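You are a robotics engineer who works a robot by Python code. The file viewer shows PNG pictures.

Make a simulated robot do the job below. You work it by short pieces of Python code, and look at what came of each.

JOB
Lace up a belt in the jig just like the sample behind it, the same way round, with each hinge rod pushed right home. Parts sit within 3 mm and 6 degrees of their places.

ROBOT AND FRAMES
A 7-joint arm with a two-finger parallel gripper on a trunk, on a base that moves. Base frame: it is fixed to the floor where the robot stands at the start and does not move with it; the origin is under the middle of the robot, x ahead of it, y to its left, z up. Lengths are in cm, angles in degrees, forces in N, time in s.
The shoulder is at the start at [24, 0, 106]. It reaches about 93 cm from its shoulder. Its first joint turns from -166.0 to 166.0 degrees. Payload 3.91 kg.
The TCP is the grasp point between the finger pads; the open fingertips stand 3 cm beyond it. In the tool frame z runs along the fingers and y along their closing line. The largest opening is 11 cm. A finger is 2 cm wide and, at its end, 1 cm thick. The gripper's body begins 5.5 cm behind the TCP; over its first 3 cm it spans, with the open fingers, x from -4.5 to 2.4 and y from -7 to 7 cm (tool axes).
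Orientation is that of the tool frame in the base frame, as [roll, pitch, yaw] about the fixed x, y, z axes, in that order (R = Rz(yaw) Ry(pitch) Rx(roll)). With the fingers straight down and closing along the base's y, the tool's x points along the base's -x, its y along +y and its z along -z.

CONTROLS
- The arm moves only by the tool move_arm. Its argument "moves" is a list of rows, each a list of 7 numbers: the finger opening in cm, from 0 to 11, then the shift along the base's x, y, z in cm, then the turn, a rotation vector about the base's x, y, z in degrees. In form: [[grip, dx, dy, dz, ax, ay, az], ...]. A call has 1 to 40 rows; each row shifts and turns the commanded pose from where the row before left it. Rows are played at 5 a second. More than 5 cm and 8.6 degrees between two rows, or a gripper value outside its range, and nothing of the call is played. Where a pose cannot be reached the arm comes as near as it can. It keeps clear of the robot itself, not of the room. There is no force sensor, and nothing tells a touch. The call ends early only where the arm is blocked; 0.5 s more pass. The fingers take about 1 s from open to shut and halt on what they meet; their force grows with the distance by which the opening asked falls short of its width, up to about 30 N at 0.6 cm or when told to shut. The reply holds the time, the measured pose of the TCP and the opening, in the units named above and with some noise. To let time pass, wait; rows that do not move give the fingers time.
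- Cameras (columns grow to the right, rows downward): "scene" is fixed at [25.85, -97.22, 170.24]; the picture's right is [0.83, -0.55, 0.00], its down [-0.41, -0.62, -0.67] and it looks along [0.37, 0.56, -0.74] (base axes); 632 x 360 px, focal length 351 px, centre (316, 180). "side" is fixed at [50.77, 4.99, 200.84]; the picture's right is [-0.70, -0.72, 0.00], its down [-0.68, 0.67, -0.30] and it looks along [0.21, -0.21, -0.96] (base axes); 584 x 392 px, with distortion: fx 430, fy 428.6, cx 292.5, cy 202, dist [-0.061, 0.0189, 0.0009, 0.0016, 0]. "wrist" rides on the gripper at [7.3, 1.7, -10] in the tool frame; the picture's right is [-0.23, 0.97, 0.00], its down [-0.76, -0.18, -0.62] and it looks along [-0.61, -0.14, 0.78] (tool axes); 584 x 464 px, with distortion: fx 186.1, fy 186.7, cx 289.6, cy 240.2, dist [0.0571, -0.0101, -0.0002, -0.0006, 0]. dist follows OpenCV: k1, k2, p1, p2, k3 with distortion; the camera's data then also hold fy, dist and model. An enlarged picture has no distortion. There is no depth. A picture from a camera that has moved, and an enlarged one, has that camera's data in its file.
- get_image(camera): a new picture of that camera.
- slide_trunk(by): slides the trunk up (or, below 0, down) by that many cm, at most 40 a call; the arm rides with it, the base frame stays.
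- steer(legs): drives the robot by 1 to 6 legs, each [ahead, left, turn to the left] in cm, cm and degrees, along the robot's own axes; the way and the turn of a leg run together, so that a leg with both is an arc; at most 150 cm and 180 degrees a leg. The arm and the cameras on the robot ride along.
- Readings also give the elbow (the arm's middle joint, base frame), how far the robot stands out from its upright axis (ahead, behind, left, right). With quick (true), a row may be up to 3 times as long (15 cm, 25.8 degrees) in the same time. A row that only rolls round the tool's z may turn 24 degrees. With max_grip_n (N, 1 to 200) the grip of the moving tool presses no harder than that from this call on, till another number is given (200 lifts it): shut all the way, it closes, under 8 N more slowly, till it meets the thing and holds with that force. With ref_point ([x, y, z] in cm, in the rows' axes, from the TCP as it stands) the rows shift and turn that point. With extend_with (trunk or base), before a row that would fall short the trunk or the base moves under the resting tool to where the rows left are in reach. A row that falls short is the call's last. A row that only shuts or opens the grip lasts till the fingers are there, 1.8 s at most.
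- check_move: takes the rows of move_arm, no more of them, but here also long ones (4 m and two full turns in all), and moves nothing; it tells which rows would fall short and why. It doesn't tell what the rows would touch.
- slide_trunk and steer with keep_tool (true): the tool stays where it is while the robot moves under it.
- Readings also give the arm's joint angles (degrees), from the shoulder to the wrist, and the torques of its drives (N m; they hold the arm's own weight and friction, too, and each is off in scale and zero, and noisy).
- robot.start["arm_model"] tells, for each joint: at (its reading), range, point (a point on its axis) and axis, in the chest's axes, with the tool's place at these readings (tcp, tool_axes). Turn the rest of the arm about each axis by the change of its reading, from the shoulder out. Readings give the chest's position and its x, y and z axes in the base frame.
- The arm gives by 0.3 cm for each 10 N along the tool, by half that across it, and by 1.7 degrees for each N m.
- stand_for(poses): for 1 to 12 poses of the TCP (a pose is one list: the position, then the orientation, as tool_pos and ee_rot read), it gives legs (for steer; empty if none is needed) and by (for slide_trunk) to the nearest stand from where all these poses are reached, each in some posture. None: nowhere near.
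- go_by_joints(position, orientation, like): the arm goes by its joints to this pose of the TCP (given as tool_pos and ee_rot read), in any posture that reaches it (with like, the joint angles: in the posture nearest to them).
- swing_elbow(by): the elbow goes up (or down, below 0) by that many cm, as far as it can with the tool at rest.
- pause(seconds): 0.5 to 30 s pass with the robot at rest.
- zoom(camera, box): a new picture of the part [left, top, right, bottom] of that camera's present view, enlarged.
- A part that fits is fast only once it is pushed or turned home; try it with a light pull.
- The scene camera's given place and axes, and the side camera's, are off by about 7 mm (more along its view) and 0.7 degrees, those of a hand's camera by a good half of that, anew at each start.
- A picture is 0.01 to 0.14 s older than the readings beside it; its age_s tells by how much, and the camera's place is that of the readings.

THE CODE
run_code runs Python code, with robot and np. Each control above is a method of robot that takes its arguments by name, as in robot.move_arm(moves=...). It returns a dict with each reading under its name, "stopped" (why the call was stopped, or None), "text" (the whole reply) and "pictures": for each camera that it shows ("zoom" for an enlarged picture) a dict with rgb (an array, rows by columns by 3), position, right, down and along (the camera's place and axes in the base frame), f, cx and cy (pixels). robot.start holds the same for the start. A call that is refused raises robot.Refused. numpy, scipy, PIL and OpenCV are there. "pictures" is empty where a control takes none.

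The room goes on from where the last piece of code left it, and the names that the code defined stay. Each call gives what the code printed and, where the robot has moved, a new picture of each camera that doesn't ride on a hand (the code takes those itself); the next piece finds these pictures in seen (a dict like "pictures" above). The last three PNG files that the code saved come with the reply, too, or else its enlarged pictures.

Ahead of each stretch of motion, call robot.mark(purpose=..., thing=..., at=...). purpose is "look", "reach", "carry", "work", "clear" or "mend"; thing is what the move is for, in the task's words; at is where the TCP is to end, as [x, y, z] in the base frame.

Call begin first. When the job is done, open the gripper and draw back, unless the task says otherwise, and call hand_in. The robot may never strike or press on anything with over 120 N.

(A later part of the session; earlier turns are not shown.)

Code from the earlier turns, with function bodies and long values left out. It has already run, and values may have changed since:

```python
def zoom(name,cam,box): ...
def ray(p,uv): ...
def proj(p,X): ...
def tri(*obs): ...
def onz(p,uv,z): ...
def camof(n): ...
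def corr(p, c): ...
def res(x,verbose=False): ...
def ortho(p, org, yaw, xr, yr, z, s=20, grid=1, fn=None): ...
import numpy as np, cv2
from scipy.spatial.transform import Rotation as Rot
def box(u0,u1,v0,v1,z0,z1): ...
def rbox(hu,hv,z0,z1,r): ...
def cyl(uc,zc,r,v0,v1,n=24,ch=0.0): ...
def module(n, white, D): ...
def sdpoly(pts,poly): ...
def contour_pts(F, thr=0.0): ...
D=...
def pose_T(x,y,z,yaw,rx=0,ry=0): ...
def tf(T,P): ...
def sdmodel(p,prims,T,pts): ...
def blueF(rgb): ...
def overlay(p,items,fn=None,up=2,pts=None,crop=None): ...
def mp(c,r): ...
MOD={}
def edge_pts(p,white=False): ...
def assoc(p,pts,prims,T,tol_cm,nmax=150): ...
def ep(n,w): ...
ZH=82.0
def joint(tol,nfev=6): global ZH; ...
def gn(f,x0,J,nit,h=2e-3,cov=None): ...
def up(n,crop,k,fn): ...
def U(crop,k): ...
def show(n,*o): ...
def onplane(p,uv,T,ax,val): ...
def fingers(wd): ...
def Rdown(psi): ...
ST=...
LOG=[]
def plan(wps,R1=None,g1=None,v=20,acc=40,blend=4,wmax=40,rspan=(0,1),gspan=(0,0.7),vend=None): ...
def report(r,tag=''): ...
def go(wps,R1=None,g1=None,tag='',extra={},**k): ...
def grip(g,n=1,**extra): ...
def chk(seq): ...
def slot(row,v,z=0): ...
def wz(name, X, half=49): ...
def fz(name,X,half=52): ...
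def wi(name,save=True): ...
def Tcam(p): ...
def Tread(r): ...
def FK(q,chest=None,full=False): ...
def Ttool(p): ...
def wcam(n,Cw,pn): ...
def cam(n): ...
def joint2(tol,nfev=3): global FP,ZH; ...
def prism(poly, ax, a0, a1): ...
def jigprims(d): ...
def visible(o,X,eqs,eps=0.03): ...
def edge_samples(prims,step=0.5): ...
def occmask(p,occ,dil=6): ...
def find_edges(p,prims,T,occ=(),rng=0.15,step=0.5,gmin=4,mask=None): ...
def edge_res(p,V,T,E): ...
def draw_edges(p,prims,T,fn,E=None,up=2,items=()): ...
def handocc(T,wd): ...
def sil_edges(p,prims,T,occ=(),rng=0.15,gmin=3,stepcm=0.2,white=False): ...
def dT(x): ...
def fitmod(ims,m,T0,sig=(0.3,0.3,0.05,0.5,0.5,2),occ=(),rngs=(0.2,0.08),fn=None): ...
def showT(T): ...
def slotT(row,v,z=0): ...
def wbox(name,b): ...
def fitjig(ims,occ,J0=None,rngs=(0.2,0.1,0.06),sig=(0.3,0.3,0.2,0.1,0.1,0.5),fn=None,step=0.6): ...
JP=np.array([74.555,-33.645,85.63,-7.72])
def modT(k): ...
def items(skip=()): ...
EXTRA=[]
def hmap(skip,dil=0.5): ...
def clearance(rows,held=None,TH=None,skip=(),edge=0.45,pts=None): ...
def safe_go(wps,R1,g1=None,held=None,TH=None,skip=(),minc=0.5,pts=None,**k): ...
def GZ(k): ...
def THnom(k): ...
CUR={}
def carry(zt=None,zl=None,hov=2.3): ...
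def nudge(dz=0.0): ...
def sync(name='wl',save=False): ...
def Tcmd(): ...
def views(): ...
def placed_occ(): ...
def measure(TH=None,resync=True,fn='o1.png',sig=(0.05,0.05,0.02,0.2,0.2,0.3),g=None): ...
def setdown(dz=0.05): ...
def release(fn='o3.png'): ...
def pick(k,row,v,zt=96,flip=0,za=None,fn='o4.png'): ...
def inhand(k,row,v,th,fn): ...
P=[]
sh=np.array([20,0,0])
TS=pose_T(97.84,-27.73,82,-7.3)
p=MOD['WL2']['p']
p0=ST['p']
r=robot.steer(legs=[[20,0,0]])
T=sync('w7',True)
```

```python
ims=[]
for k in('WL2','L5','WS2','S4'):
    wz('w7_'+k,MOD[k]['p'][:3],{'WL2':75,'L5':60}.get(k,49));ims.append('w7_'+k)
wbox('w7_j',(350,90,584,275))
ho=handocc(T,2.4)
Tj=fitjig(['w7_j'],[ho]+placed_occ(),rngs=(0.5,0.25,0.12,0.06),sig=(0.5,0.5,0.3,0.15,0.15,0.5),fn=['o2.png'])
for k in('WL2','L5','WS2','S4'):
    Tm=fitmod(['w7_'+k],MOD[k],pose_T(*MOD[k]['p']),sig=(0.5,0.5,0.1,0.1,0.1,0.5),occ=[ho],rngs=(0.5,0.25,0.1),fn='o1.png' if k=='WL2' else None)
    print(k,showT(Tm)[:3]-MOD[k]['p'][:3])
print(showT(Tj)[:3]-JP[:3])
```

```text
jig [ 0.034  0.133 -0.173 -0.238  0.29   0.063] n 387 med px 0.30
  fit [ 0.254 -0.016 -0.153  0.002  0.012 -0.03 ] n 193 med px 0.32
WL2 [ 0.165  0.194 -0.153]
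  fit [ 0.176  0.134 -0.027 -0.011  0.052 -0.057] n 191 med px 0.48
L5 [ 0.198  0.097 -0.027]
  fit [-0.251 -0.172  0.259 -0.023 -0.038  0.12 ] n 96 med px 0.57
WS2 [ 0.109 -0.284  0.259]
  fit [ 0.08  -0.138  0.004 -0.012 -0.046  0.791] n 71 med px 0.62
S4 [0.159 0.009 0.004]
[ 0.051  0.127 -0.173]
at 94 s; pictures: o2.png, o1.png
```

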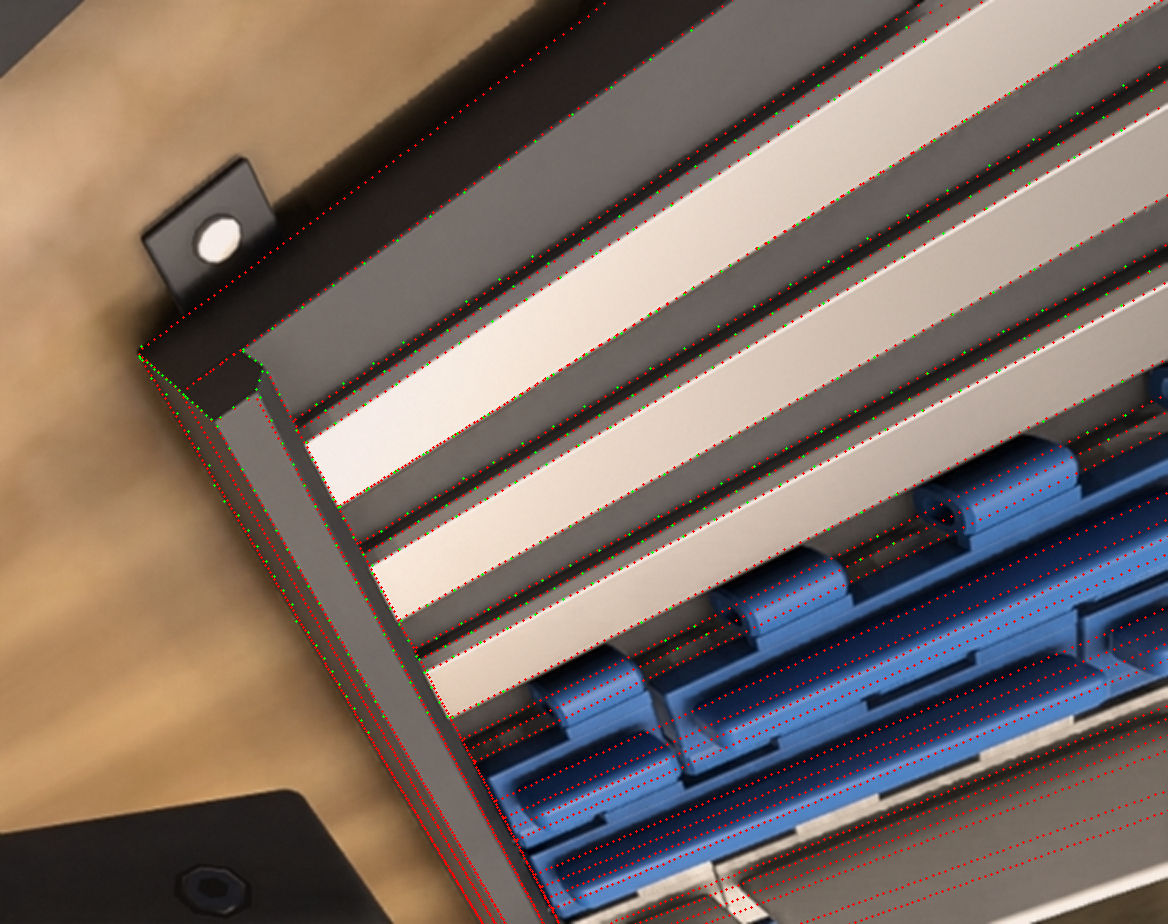

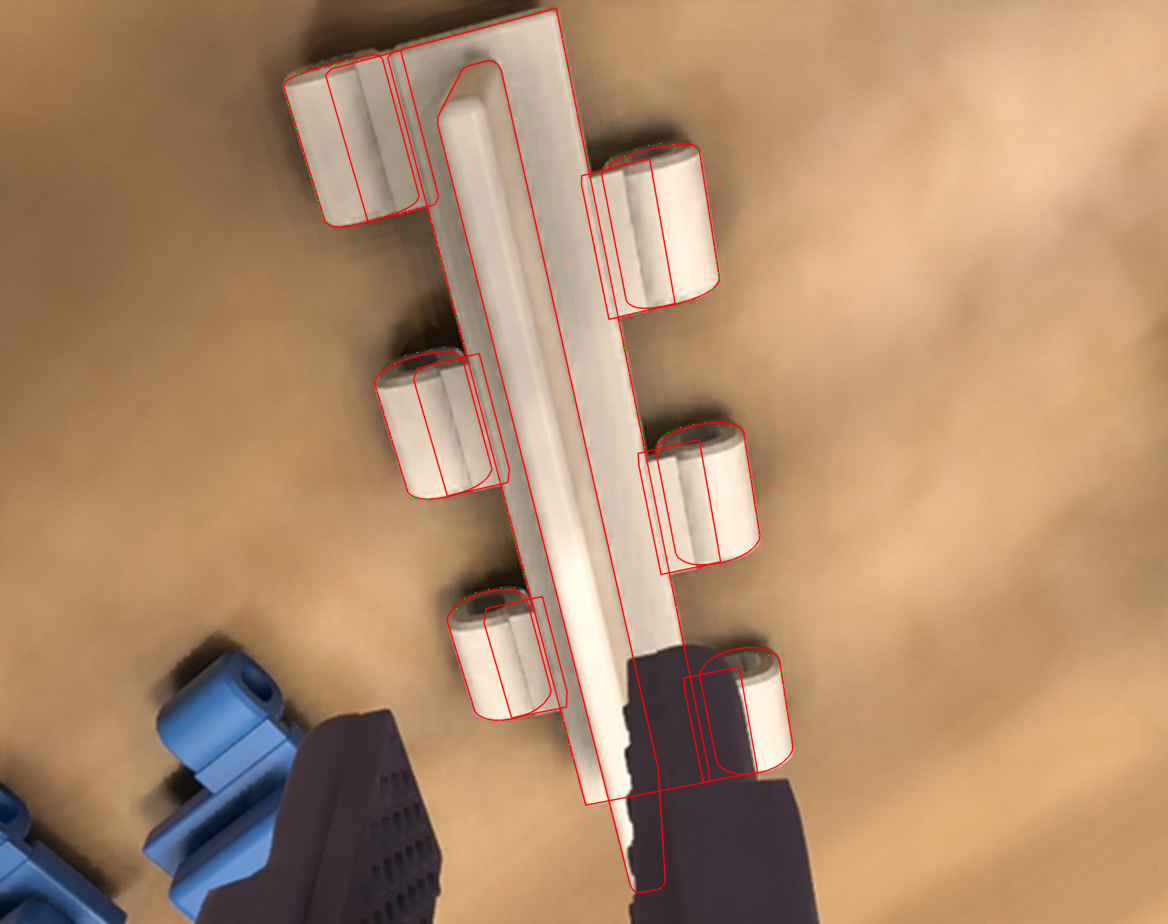

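```python
ST['p']=np.array([98.44,-18.77,95.08]);ST['R']=Rot.from_rotvec([0,0,np.radians(0.15)])*ST['R']
p=MOD['WL2']['p'];tg=np.array([p[0],p[1],ZH+4.6])
go([tg+[0,0,4],tg],Rdown(p[3]+270),v=12,acc=25,blend=2,rspan=(0,0.5))
grip(0);inhand('WL2',5,2.0,p[3],'o2.png')
carry(zt=97,zl=96,hov=2.3)
```

```text
t=95.4 pos [ 98.25 -19.03  87.35] err [0.105 0.033 0.043] roterr [-0.06 -0.08  0.36] grip 2.4 J [-22.6, 103.1, 101.2, 86.8, 76.1, 79.7, -24.9] tq [-0.03, 19.75, -8.88, -2.01, 0.0, -0.13, -0.1]  
grip t=96.4 pos [ 98.25 -19.03  87.33] err [0.105 0.033 0.023] roterr [-0.06 -0.08  0.36] grip 0.51 J [-22.6, 103.1, 101.2, 86.8, 76.1, 79.7, -24.9] tq [-0.05, 20.04, -9.05, -2.21, 0.0, -0.06, -0.1]  
  camera says off [-0.001  0.009 -0.041] rot [-0.03 -0.13  0.27]
  fit [ 0.016  0.026  0.063  0.034 -0.028 -0.109] n 144 med px 0.58
  in hand [ 0.016  0.026  0.063  0.034 -0.028 -0.109]
  clearance (3.63, array([ 79.4, -31.8,  95.6])) rows 15
 t=99.8 pos [ 78.86 -32.2   92.45] err [ 0.092  0.024 -0.017] roterr [-0.2   0.03  0.32] grip 0.51 J [-12.0, 106.6, 91.1, 108.7, 74.6, 83.4, 1.9] tq [-0.26, 15.68, -9.04, -2.05, 0.06, -0.16, -0.05]  
  camera says off [0.131 0.048 0.067] rot [-0.31 -0.04  0.3 ]
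  jig [ 0.096  0.004  0.039  0.084 -0.189 -0.101] n 444 med px 0.45
  fit [-0.02  -0.017  0.018 -0.215 -0.269 -0.118] n 137 med px 0.70
  rel to slot [ 0.018  0.03   2.33  -0.562 -0.191  0.174] | seen tool - cmd [0.057 0.071 0.012]
at 100 s; pictures: scene, side, o2.png, o1.png
```

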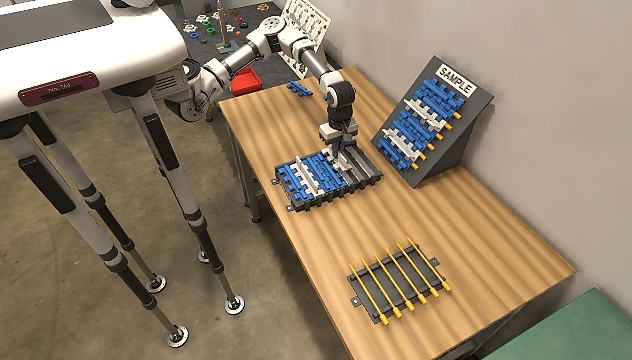

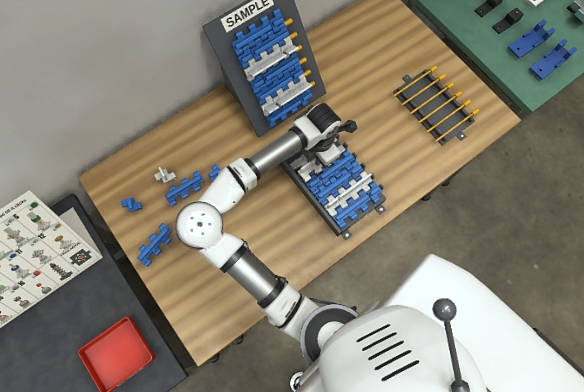

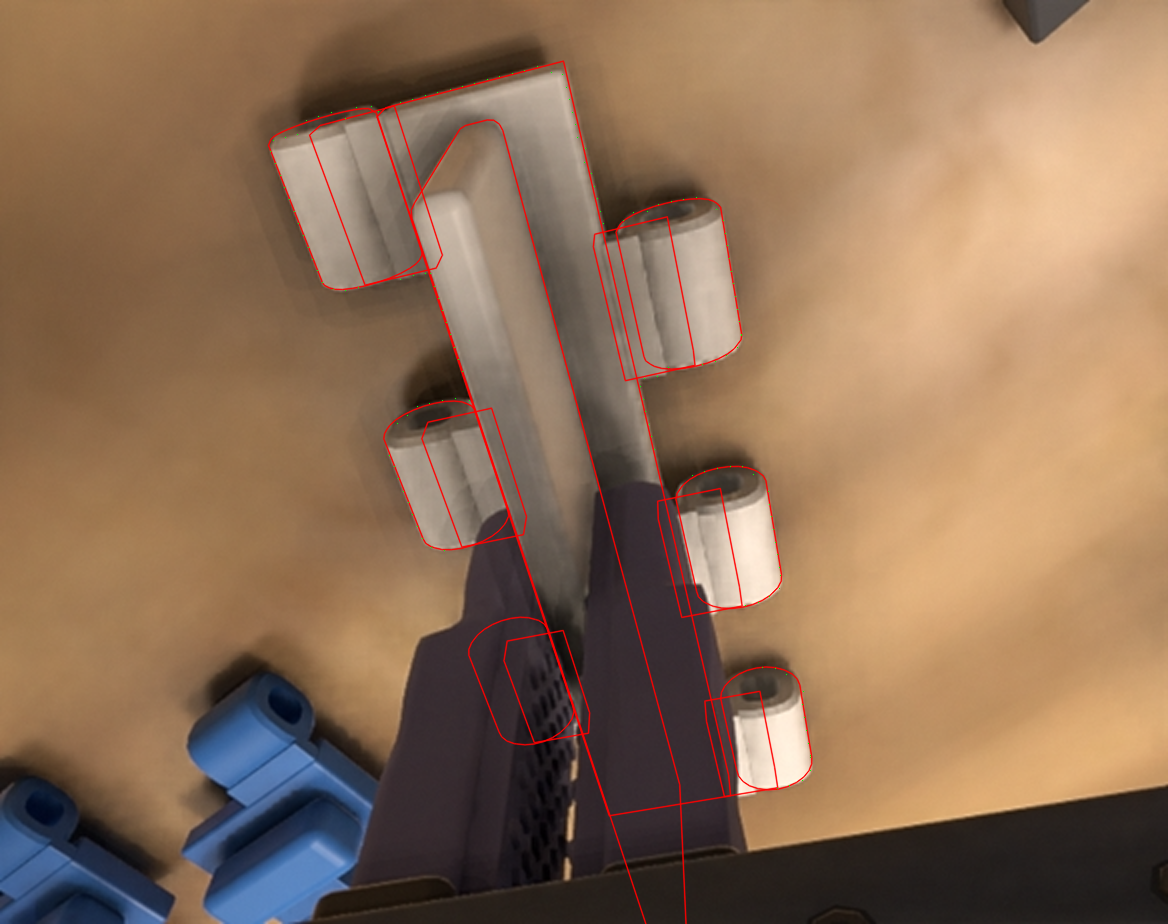

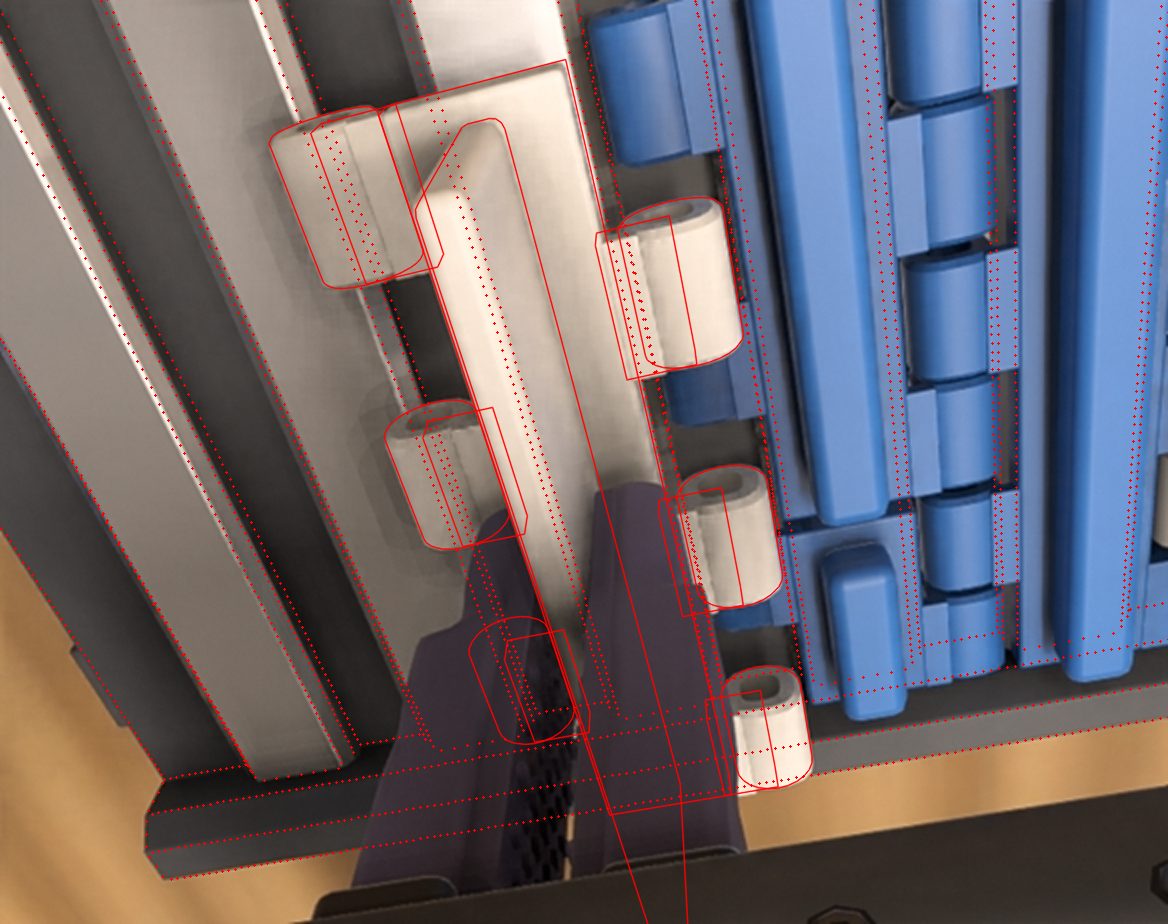

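```python
def setdown(dz=0.08,R1=None,tol=0.2):
    rel=CUR['rel'];e=showT(rel)
    assert abs(e[0])<0.5 and abs(e[1])<0.5 and abs(e[5])<2
    d=pose_T(*JP)[:3,:3]@(np.array([0,0,dz])-rel[:3,3]);p0=ST['p']
    if R1 is None:R1=Rot.from_rotvec([0,0,-np.radians(e[5])])*ST['R'] if abs(e[5])>0.4 else ST['R']
    go([p0+[d[0],d[1],-0.6],p0+d],R1,v=4,acc=10,blend=0.3,rspan=(0,0.4))
    measure(CUR['TH2'],False,'o2.png',sig=(0.02,0.02,0.02,0.3,0.3,0.15));e=CUR['e']
    return abs(e[2])<tol and abs(e[0])<0.15 and abs(e[1])<0.15
ST['R']=Rot.from_rotvec(np.radians([-0.15,-0.03,0.25]))*ST['R']
CUR['rel'][0,3]+=0.03;CUR['rel'][1,3]+=0.03;CUR['TH2']=CUR['TH']
ok=setdown(0.1,Rdown(JP[3]+270));print(ok)
if ok:
    release()
    pick('WS2',5,-6.0,zt=97.5,fn='o2.png')
    carry(zt=98.5,zl=96,hov=2.6)
```

```text
t=101.0 pos [ 78.78 -32.27  90.22] err [ 0.011 -0.063 -0.029] roterr [-0.18  0.13 -0.18] grip 0.51 J [-11.5, 105.1, 93.3, 109.2, 76.7, 81.8, 1.7] tq [0.04, 15.94, -7.74, -2.05, -0.02, -0.05, -0.1]  
  camera says off [ 0.059 -0.014  0.043] rot [-0.22  0.04 -0.13]
  jig [ 0.023 -0.013  0.022  0.098 -0.181 -0.06 ] n 363 med px 0.48
  fit [ 0.008  0.031 -0.011 -0.134  0.341  0.122] n 122 med px 0.84
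  rel to slot [ 0.041  0.042  0.075 -0.416  0.502 -0.055] | seen tool - cmd [0.051 0.012 0.005]
True
grip t=101.8 pos [ 78.85 -32.26  90.15] err [ 0.081 -0.053 -0.099] roterr [-0.1   0.01 -0.08] grip 2.02 J [-11.5, 105.1, 93.5, 109.3, 76.8, 81.7, 1.7] tq [-0.22, 16.16, -9.01, -2.07, 0.0, -0.11, -0.07]  
  camera says off [ 0.058 -0.119 -0.056] rot [-0.22 -0.01 -0.21]
  jig [ 0.043 -0.119  0.043  0.074 -0.237 -0.158] n 340 med px 0.42
  fit [ 0.016  0.021  0.039  0.107 -0.009  0.163] n 99 med px 0.78
  rel to slot [ 0.051  0.072 -0.009 -0.283  0.501  0.118] | seen tool - cmd [ 0.046  0.019 -0.118]
  clearance (3.32, array([ 79.1, -31.8,  96.2])) rows 19
 t=106.1 pos [108.17   0.8   87.26] err [ 0.072  0.083 -0.047] roterr [ 0.12  0.07 -0.27] grip 2.02 J [-33.2, 100.6, 102.8, 67.6, 75.4, 82.5, -18.4] tq [-0.38, 23.2, -8.09, -2.14, 0.01, 0.02, -0.09]  
grip t=106.8 pos [108.12   0.64  87.41] err [ 0.022 -0.077  0.103] roterr [ 0.12  0.07 -0.27] grip 0.53 J [-33.2, 100.7, 102.7, 67.6, 75.3, 82.6, -18.4] tq [0.07, 21.73, -7.94, -2.5, -0.07, -0.08, -0.07]  
  camera says off [0.17  0.109 0.078] rot [ 0.14 -0.11 -0.3 ]
  fit [ 0.021 -0.067 -0.022 -0.026  0.009 -0.217] n 52 med px 0.22
  in hand [ 0.021 -0.067 -0.022 -0.026  0.009 -0.217]
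  clearance (1.18, array([ 78. , -39.7,  96.4])) rows 20
 t=111.2 pos [ 77.93 -40.02  92.7 ] err [ 0.229  0.039 -0.152] roterr [-0.06  0.31 -0.18] grip 0.53 J [1.0, 106.0, 93.2, 97.4, 74.3, 84.6, 0.7] tq [-0.53, 17.89, -9.19, -2.0, 0.01, -0.14, -0.11]  
  camera says off [ 0.169  0.056 -0.085] rot [-0.19  0.21 -0.05]
  jig [ 0.048 -0.008  0.012  0.16   0.04  -0.049] n 744 med px 0.47
  fit [-0.007  0.001 -0.003 -0.03  -0.     0.12 ] n 56 med px 0.22
  rel to slot [ 0.093  0.081  2.519 -0.431  0.148 -0.099] | seen tool - cmd [ 0.125  0.093 -0.078]
at 111 s; pictures: scene, side, o3.png, o2.png, o1.png
```

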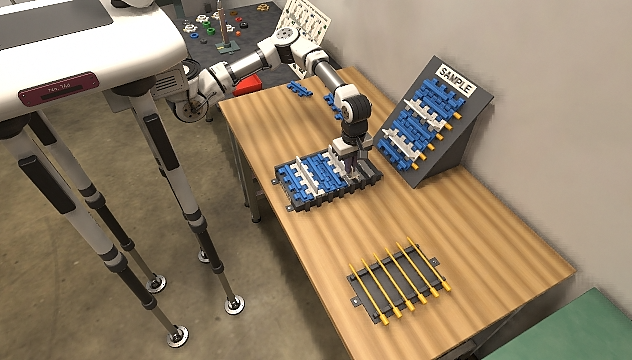

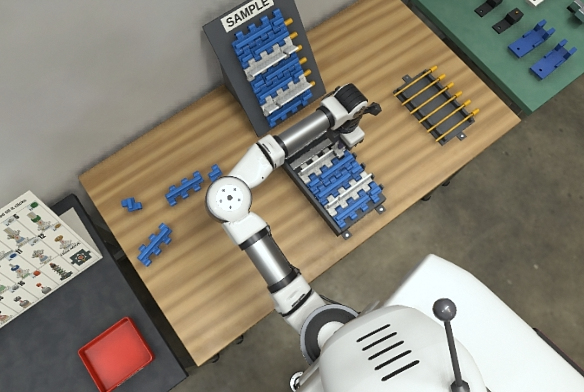

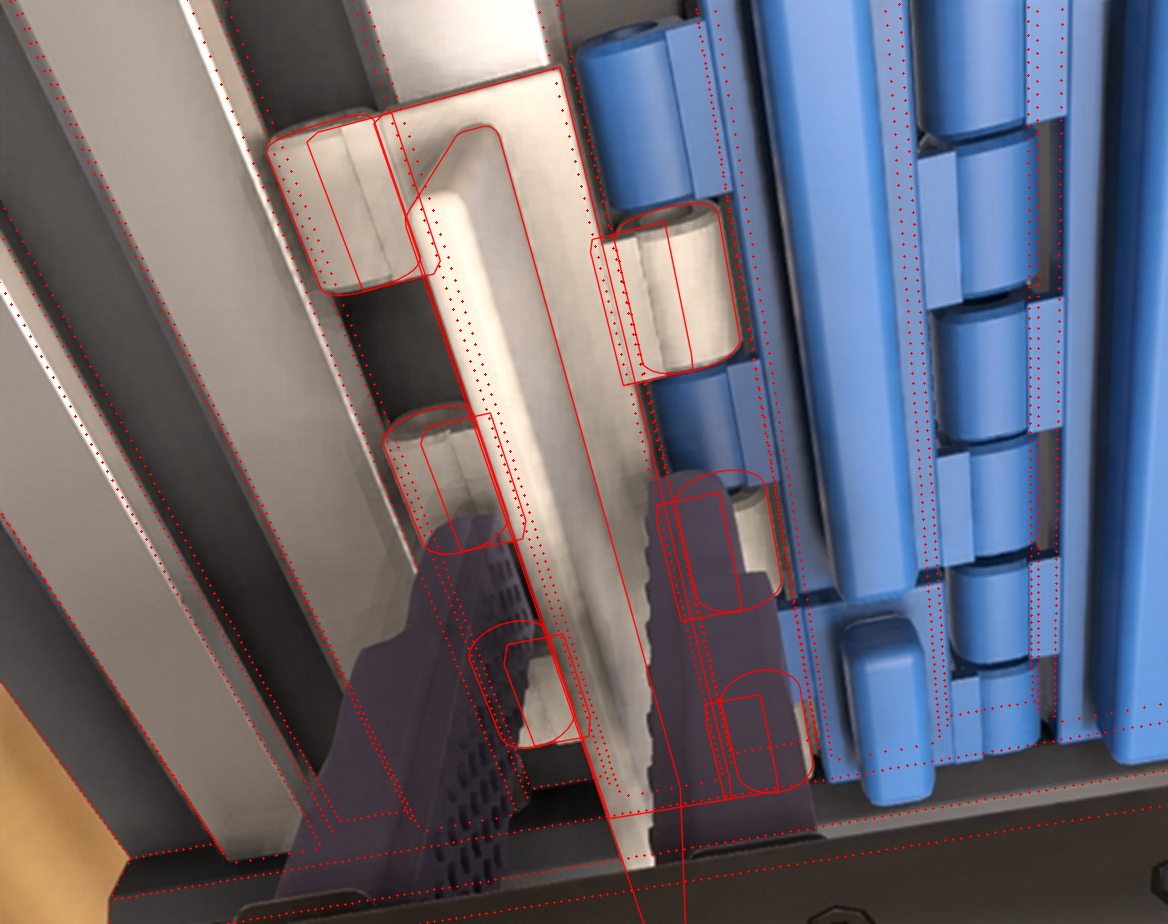

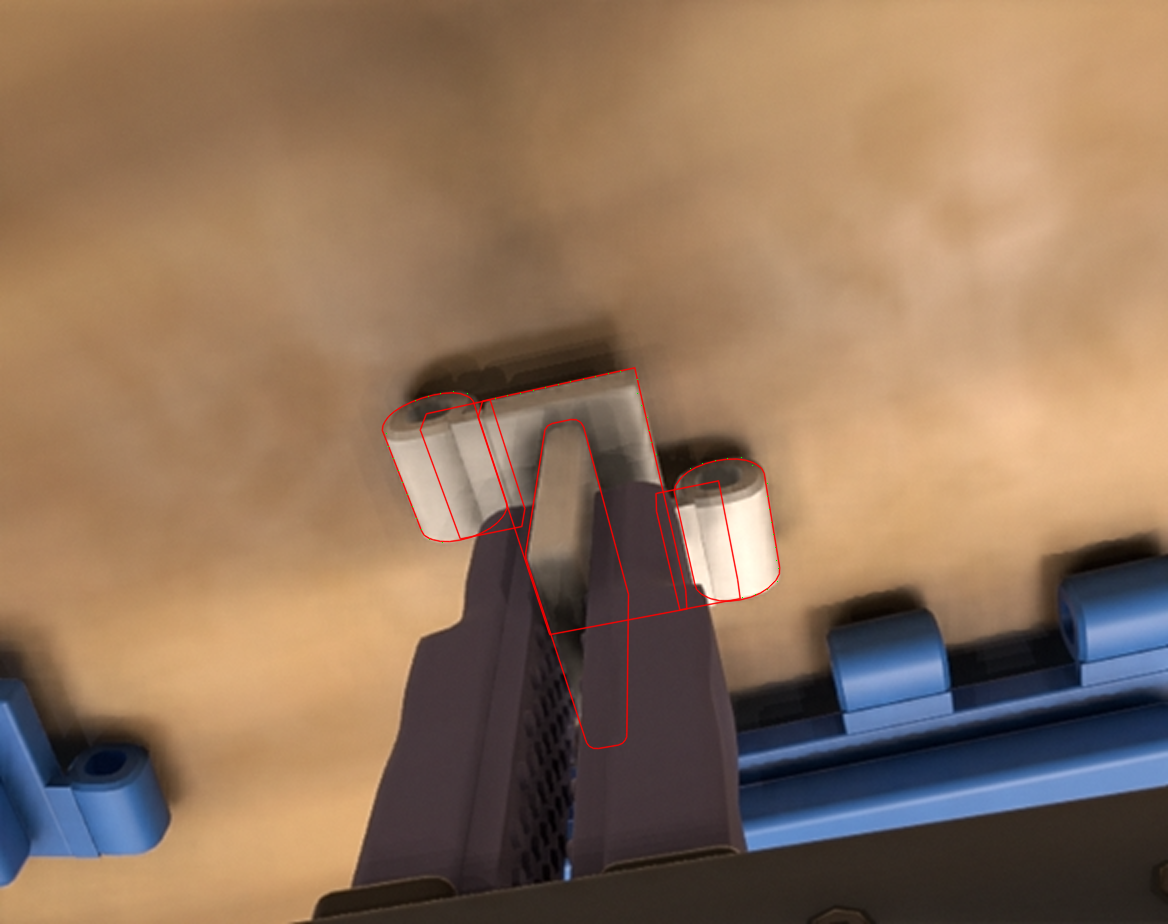

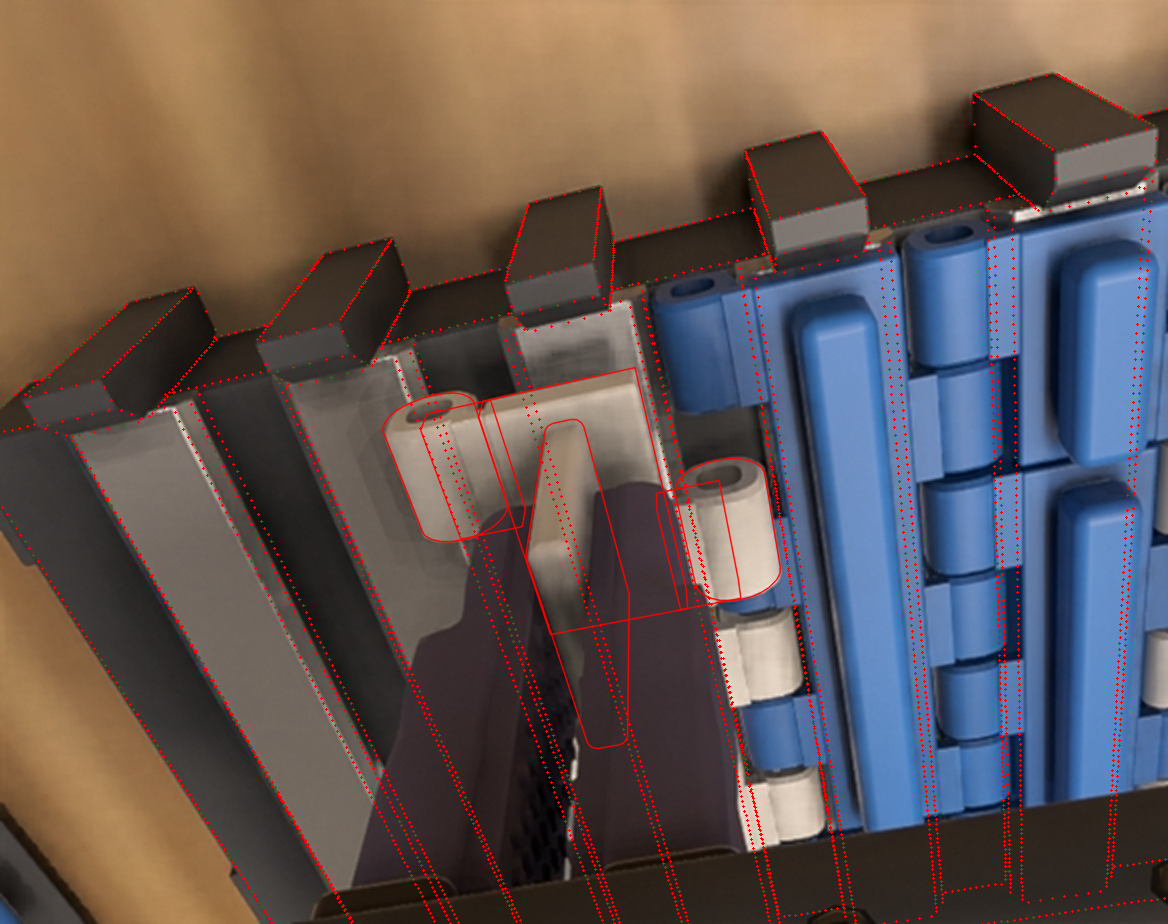

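```python
CUR['rel'][1,3]-=0.02
ok=setdown(0.1);print(ok)
if ok:
    release()
    pick('L5',6,-1.99,zt=98,za=94.5,fn='o2.png')
    carry(zt=98,zl=96,hov=2.3)
```

```text
t=113.3 pos [ 77.76 -40.16  90.41] err [ 0.034 -0.147  0.055] roterr [-0.31 -0.06  0.02] grip 0.53 J [1.4, 104.5, 95.1, 98.2, 76.3, 82.8, -0.2] tq [0.2, 17.68, -9.42, -1.17, -0.59, 0.04, -0.11]  
  camera says off [-0.114 -0.187  0.055] rot [-0.24 -0.01 -0.01]
  jig [-0.032 -0.086 -0.029  0.107 -0.118 -0.051] n 673 med px 0.47
  fit [ 0.004  0.002 -0.     0.005  0.065  0.005] n 39 med px 0.29
  rel to slot [-0.033 -0.078  0.187 -0.4    0.154 -0.051] | seen tool - cmd [-0.055 -0.096  0.088]
True
grip t=114.1 pos [ 77.55 -40.23  90.35] err [-0.176 -0.217 -0.005] roterr [-0.07  0.21  0.12] grip 2.04 J [1.4, 104.5, 95.2, 98.3, 76.1, 82.9, -0.3] tq [-0.34, 17.23, -9.24, -2.43, -0.07, -0.01, -0.03]  
  camera says off [-0.155  0.021  0.066] rot [0.02 0.26 0.03]
  jig [ 0.019  0.087 -0.003  0.11   0.086 -0.034] n 608 med px 0.44
  fit [ 0.093 -0.024 -0.035 -0.012 -0.389 -0.556] n 33 med px 0.76
  rel to slot [-0.085 -0.056  0.15  -0.186 -0.144 -0.587] | seen tool - cmd [-0.187 -0.05   0.086]
  clearance (3.12, array([ 78. , -39.6,  96. ])) rows 18
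 t=118.2 pos [101.15  -1.31  86.67] err [-0.129 -0.294  0.043] roterr [-0.04  0.31  0.05] grip 2.04 J [-42.0, 96.5, 94.6, 87.4, 83.0, 85.9, 56.7] tq [-0.3, 19.79, -9.36, -1.33, 0.05, -0.11, -0.08]  
grip t=118.9 pos [101.14  -1.31  86.66] err [-0.139 -0.294  0.033] roterr [-0.04  0.31  0.05] grip 1.09 J [-42.0, 96.5, 94.6, 87.4, 83.1, 85.9, 56.7] tq [-0.08, 20.03, -9.4, -1.06, -0.03, -0.12, -0.06]  
  camera says off [-0.074 -0.114  0.116] rot [-0.07  0.33 -0.14]
  fit [ 0.022  0.223 -0.125 -0.082 -0.087  0.091] n 131 med px 0.26
  in hand [ 0.022  0.223 -0.125 -0.082 -0.087  0.091]
  clearance (4.29, array([ 82.4, -36.4,  95.8])) rows 16
 t=122.5 pos [ 81.95 -37.26  91.8 ] err [-0.213 -0.35  -0.175] roterr [-0.14  0.42  0.02] grip 1.09 J [-3.3, 104.9, 93.9, 95.8, 75.1, 84.6, 6.6] tq [-0.12, 18.5, -9.35, -2.01, 0.04, -0.07, -0.12]  
  camera says off [-0.214 -0.443 -0.091] rot [-0.16  0.35  0.07]
  jig [ 0.015 -0.14  -0.022  0.064  0.013 -0.025] n 414 med px 0.55
  fit [ 0.013  0.035 -0.057 -0.103 -0.02  -0.037] n 134 med px 0.48
  rel to slot [-0.178 -0.302  2.178 -0.459  0.205  0.15 ] | seen tool - cmd [-0.209 -0.292 -0.064]
at 123 s; pictures: scene, side, o3.png, o2.png, o1.png
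```

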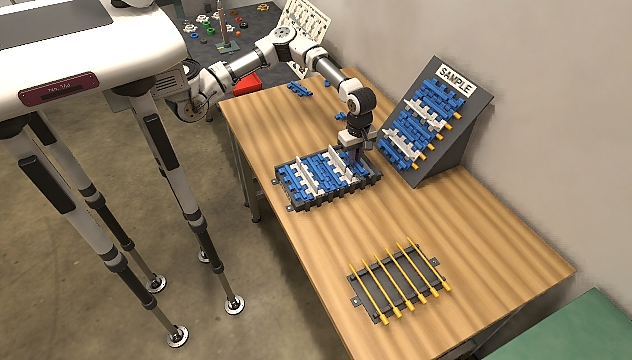

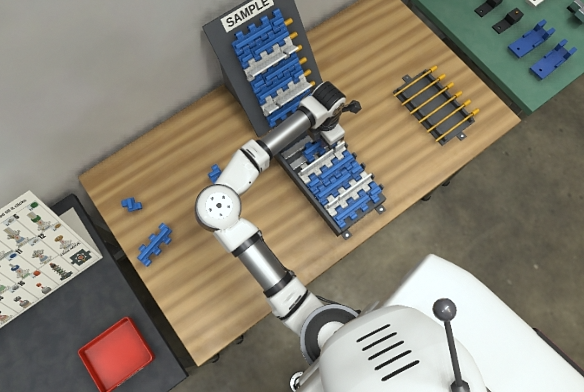

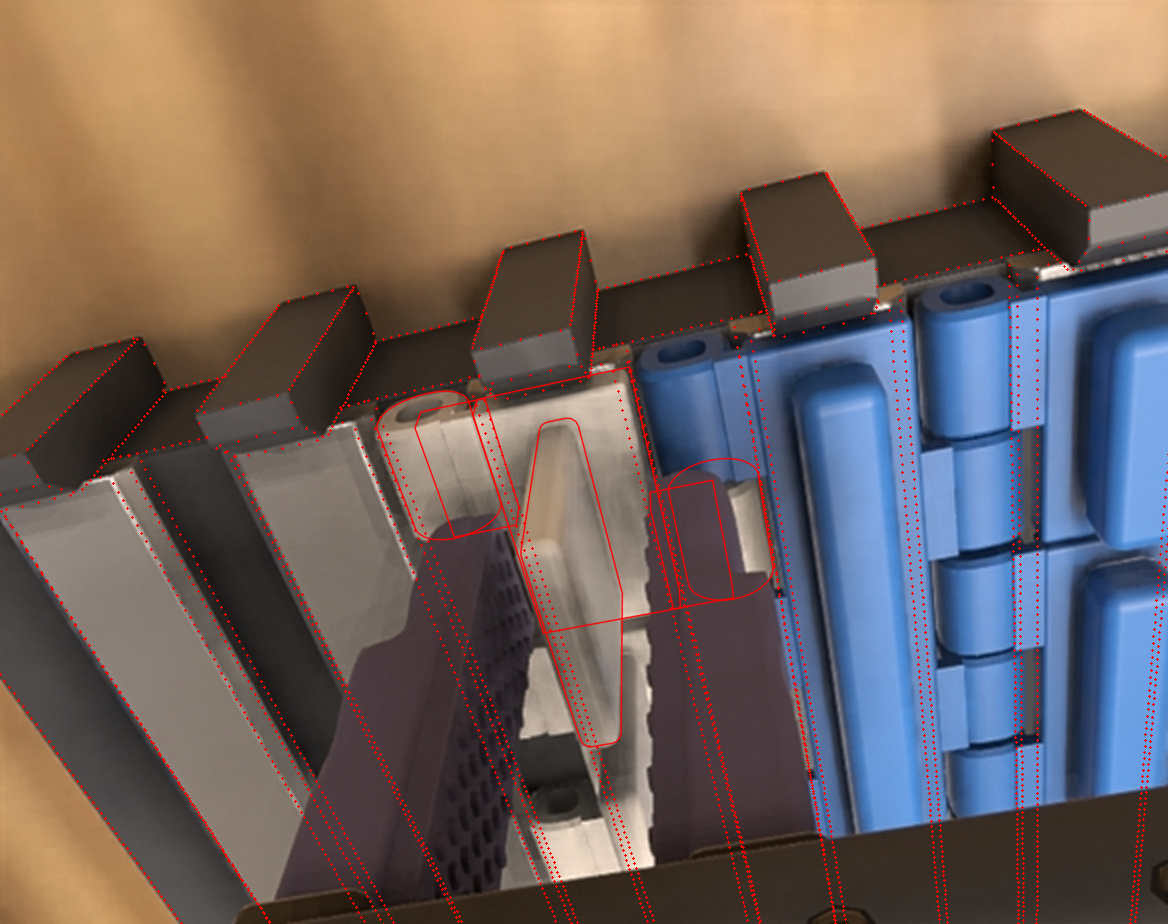

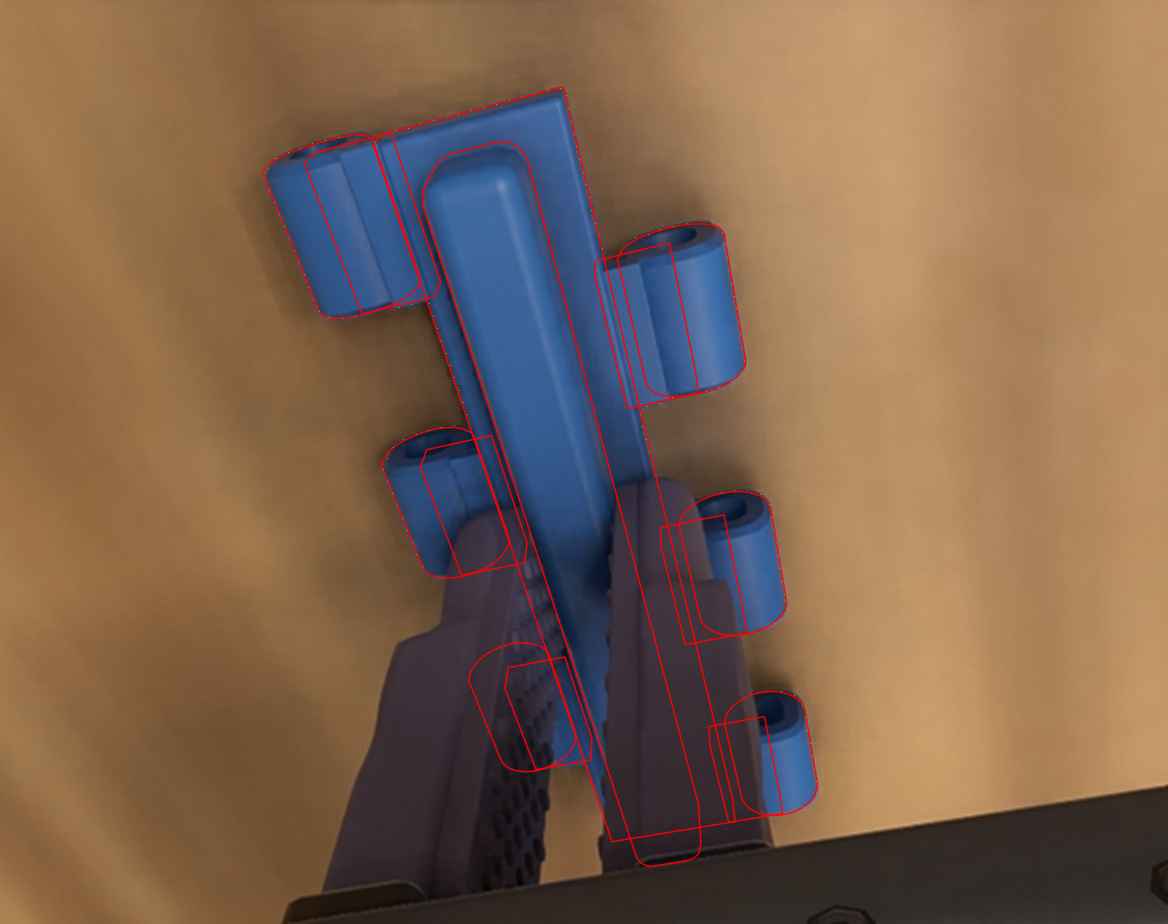

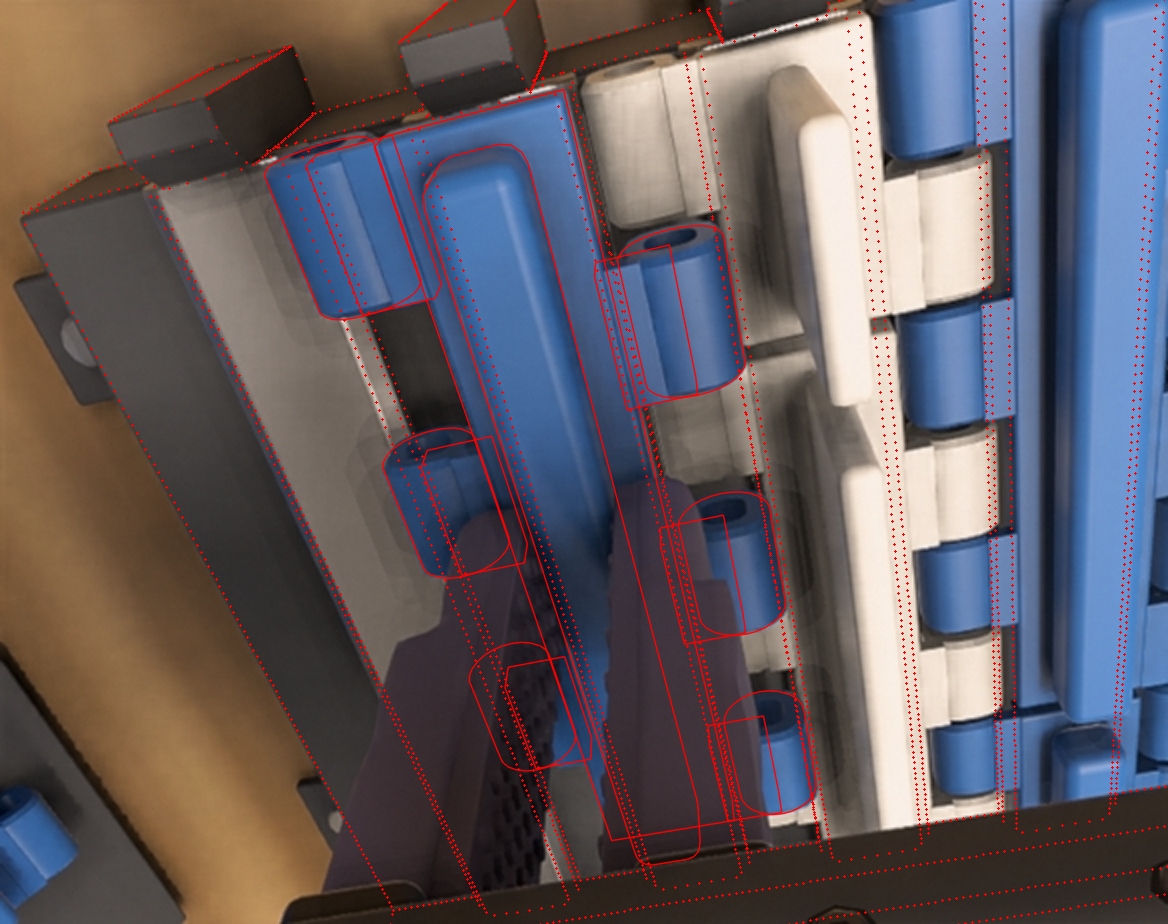

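```python
X=slotT(5,-5,1)[:3,3]
fz('c6',X,35)
it=[(module(3,0,D),slotT(4,-2.04)),(module(1,1,D),slotT(5,-6.05)),(module(3,1,D),slotT(5,2.04))]
overlay(cam('c6'),it,'o1.png');
```

```text
at 123 s; pictures: o1.png
```

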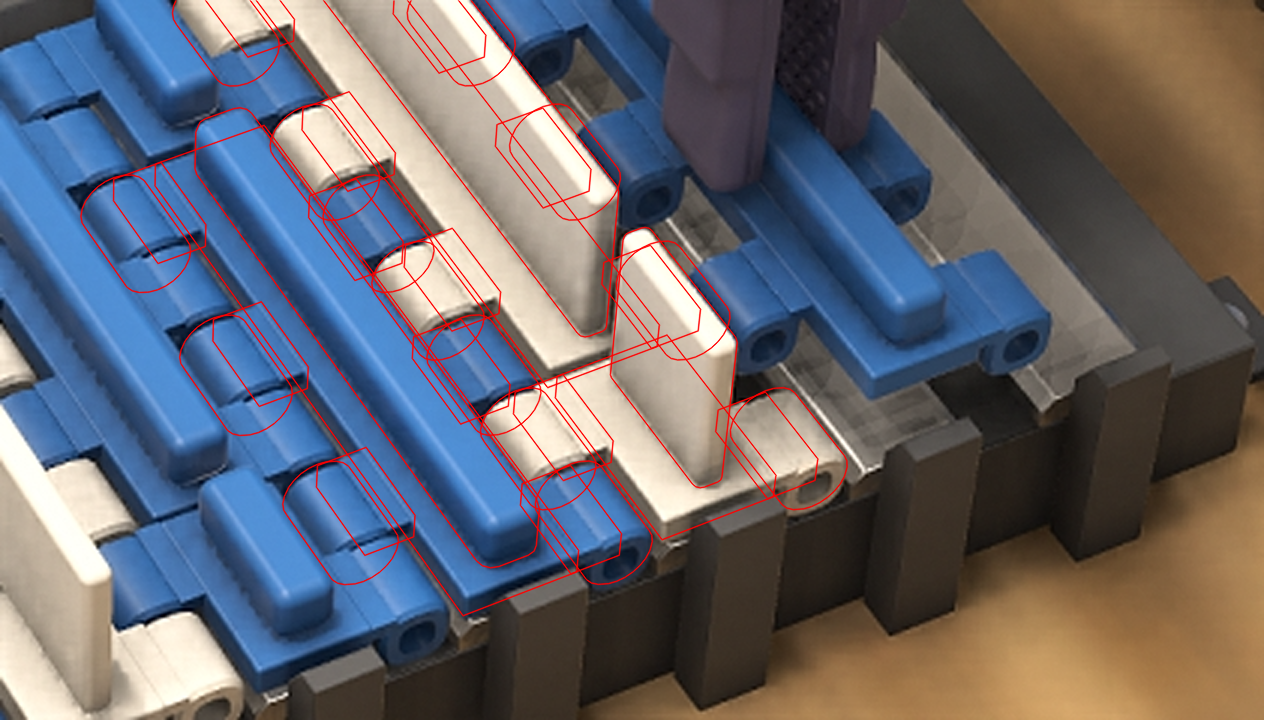

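```python
CUR['rel'][0,3]+=0.05;CUR['rel'][1,3]+=0.06
ok=setdown(0.04);print(ok)
if ok:
    release()
    e=CUR['e']
    pick('S5',6,6.0,zt=97.5,za=95,fn='o2.png')
    carry(zt=98,zl=96,hov=2.3)
```

```text
t=123.9 pos [ 82.29 -37.02  89.85] err [ 0.177 -0.041  0.077] roterr [-0.05  0.41  0.02] grip 1.09 J [-3.7, 103.5, 95.4, 96.5, 76.7, 83.1, 6.6] tq [-0.11, 17.67, -8.9, -2.0, 0.06, -0.18, -0.11]  
  camera says off [0.162 0.091 0.14 ] rot [-0.09  0.34  0.12]
  jig [ 0.086 -0.05  -0.04  -0.019 -0.053  0.063] n 395 med px 0.52
  fit [-0.002  0.015 -0.01  -0.047  0.017 -0.012] n 122 med px 0.46
  rel to slot [ 0.007  0.117  0.202 -0.351  0.282  0.102] | seen tool - cmd [0.084 0.141 0.172]
False
at 124 s; pictures: scene, side, o2.png
```

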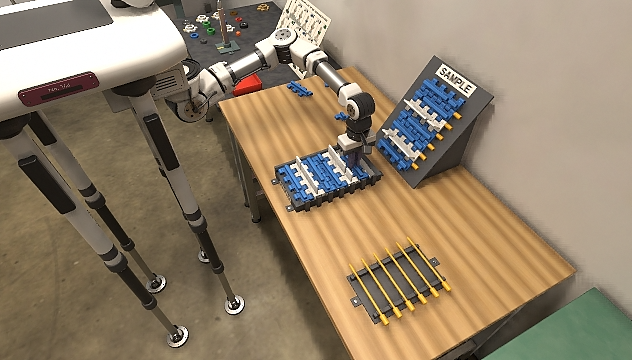

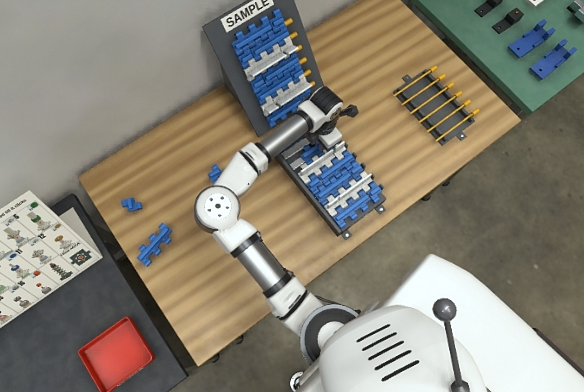

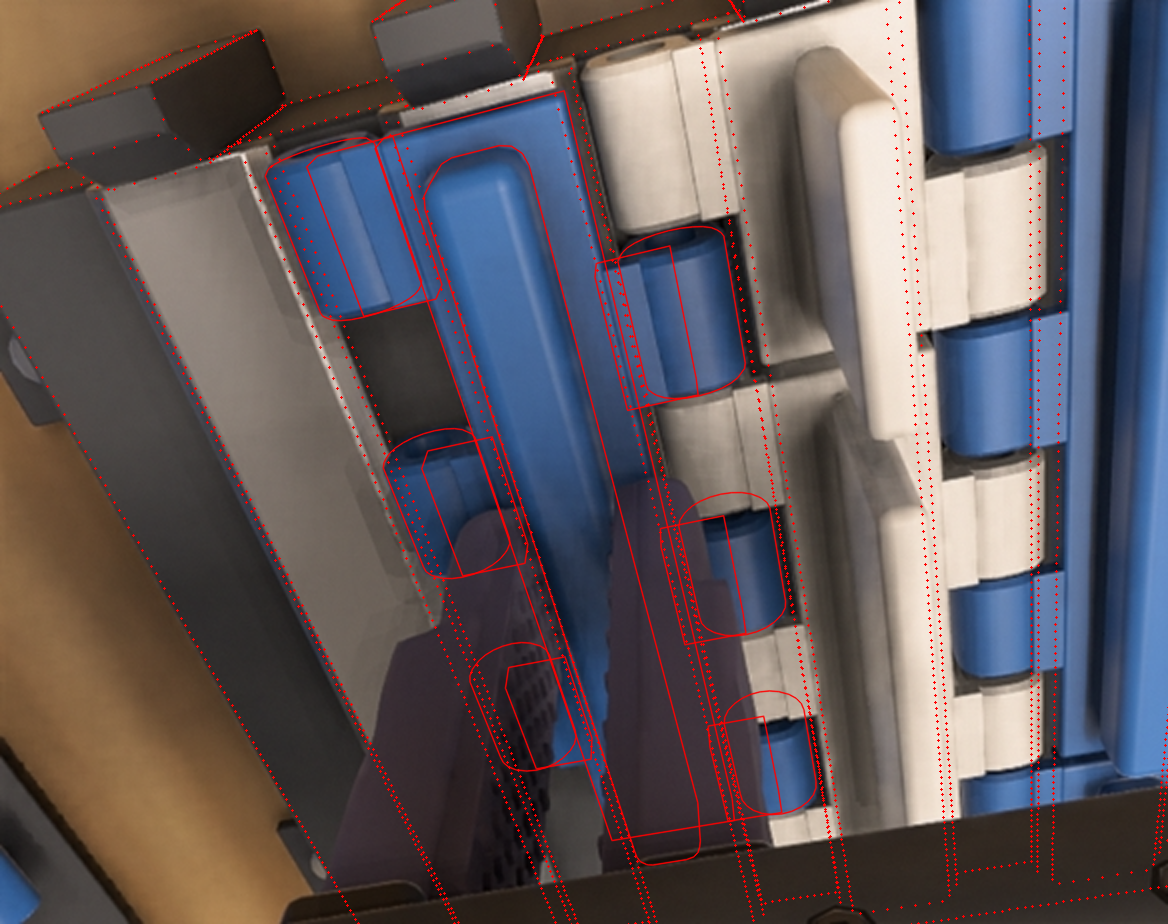

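```python
d=pose_T(*JP)[:3,:3]@np.array([0,-0.07,-0.12]);go([ST['p']+d],v=2,acc=5)
measure(CUR['TH2'],False,'o2.png',sig=(0.02,0.02,0.02,0.2,0.2,0.1))
```

```text
t=124.5 pos [ 82.35 -36.94  89.74] err [0.246 0.108 0.087] roterr [-0.05  0.41  0.02] grip 1.09 J [-3.7, 103.4, 95.6, 96.5, 76.8, 83.0, 6.5] tq [0.58, 18.77, -9.1, -1.84, 0.04, 0.03, -0.14]  
  camera says off [0.252 0.204 0.141] rot [-0.11  0.26  0.06]
  jig [ 0.167  0.015 -0.025 -0.011 -0.141 -0.008] n 384 med px 0.53
  fit [-0.     0.006 -0.005 -0.011  0.026 -0.013] n 122 med px 0.46
  rel to slot [ 0.008  0.123  0.052 -0.377  0.321  0.101] | seen tool - cmd [0.095 0.211 0.146]
at 125 s; pictures: scene, side, o2.png
```

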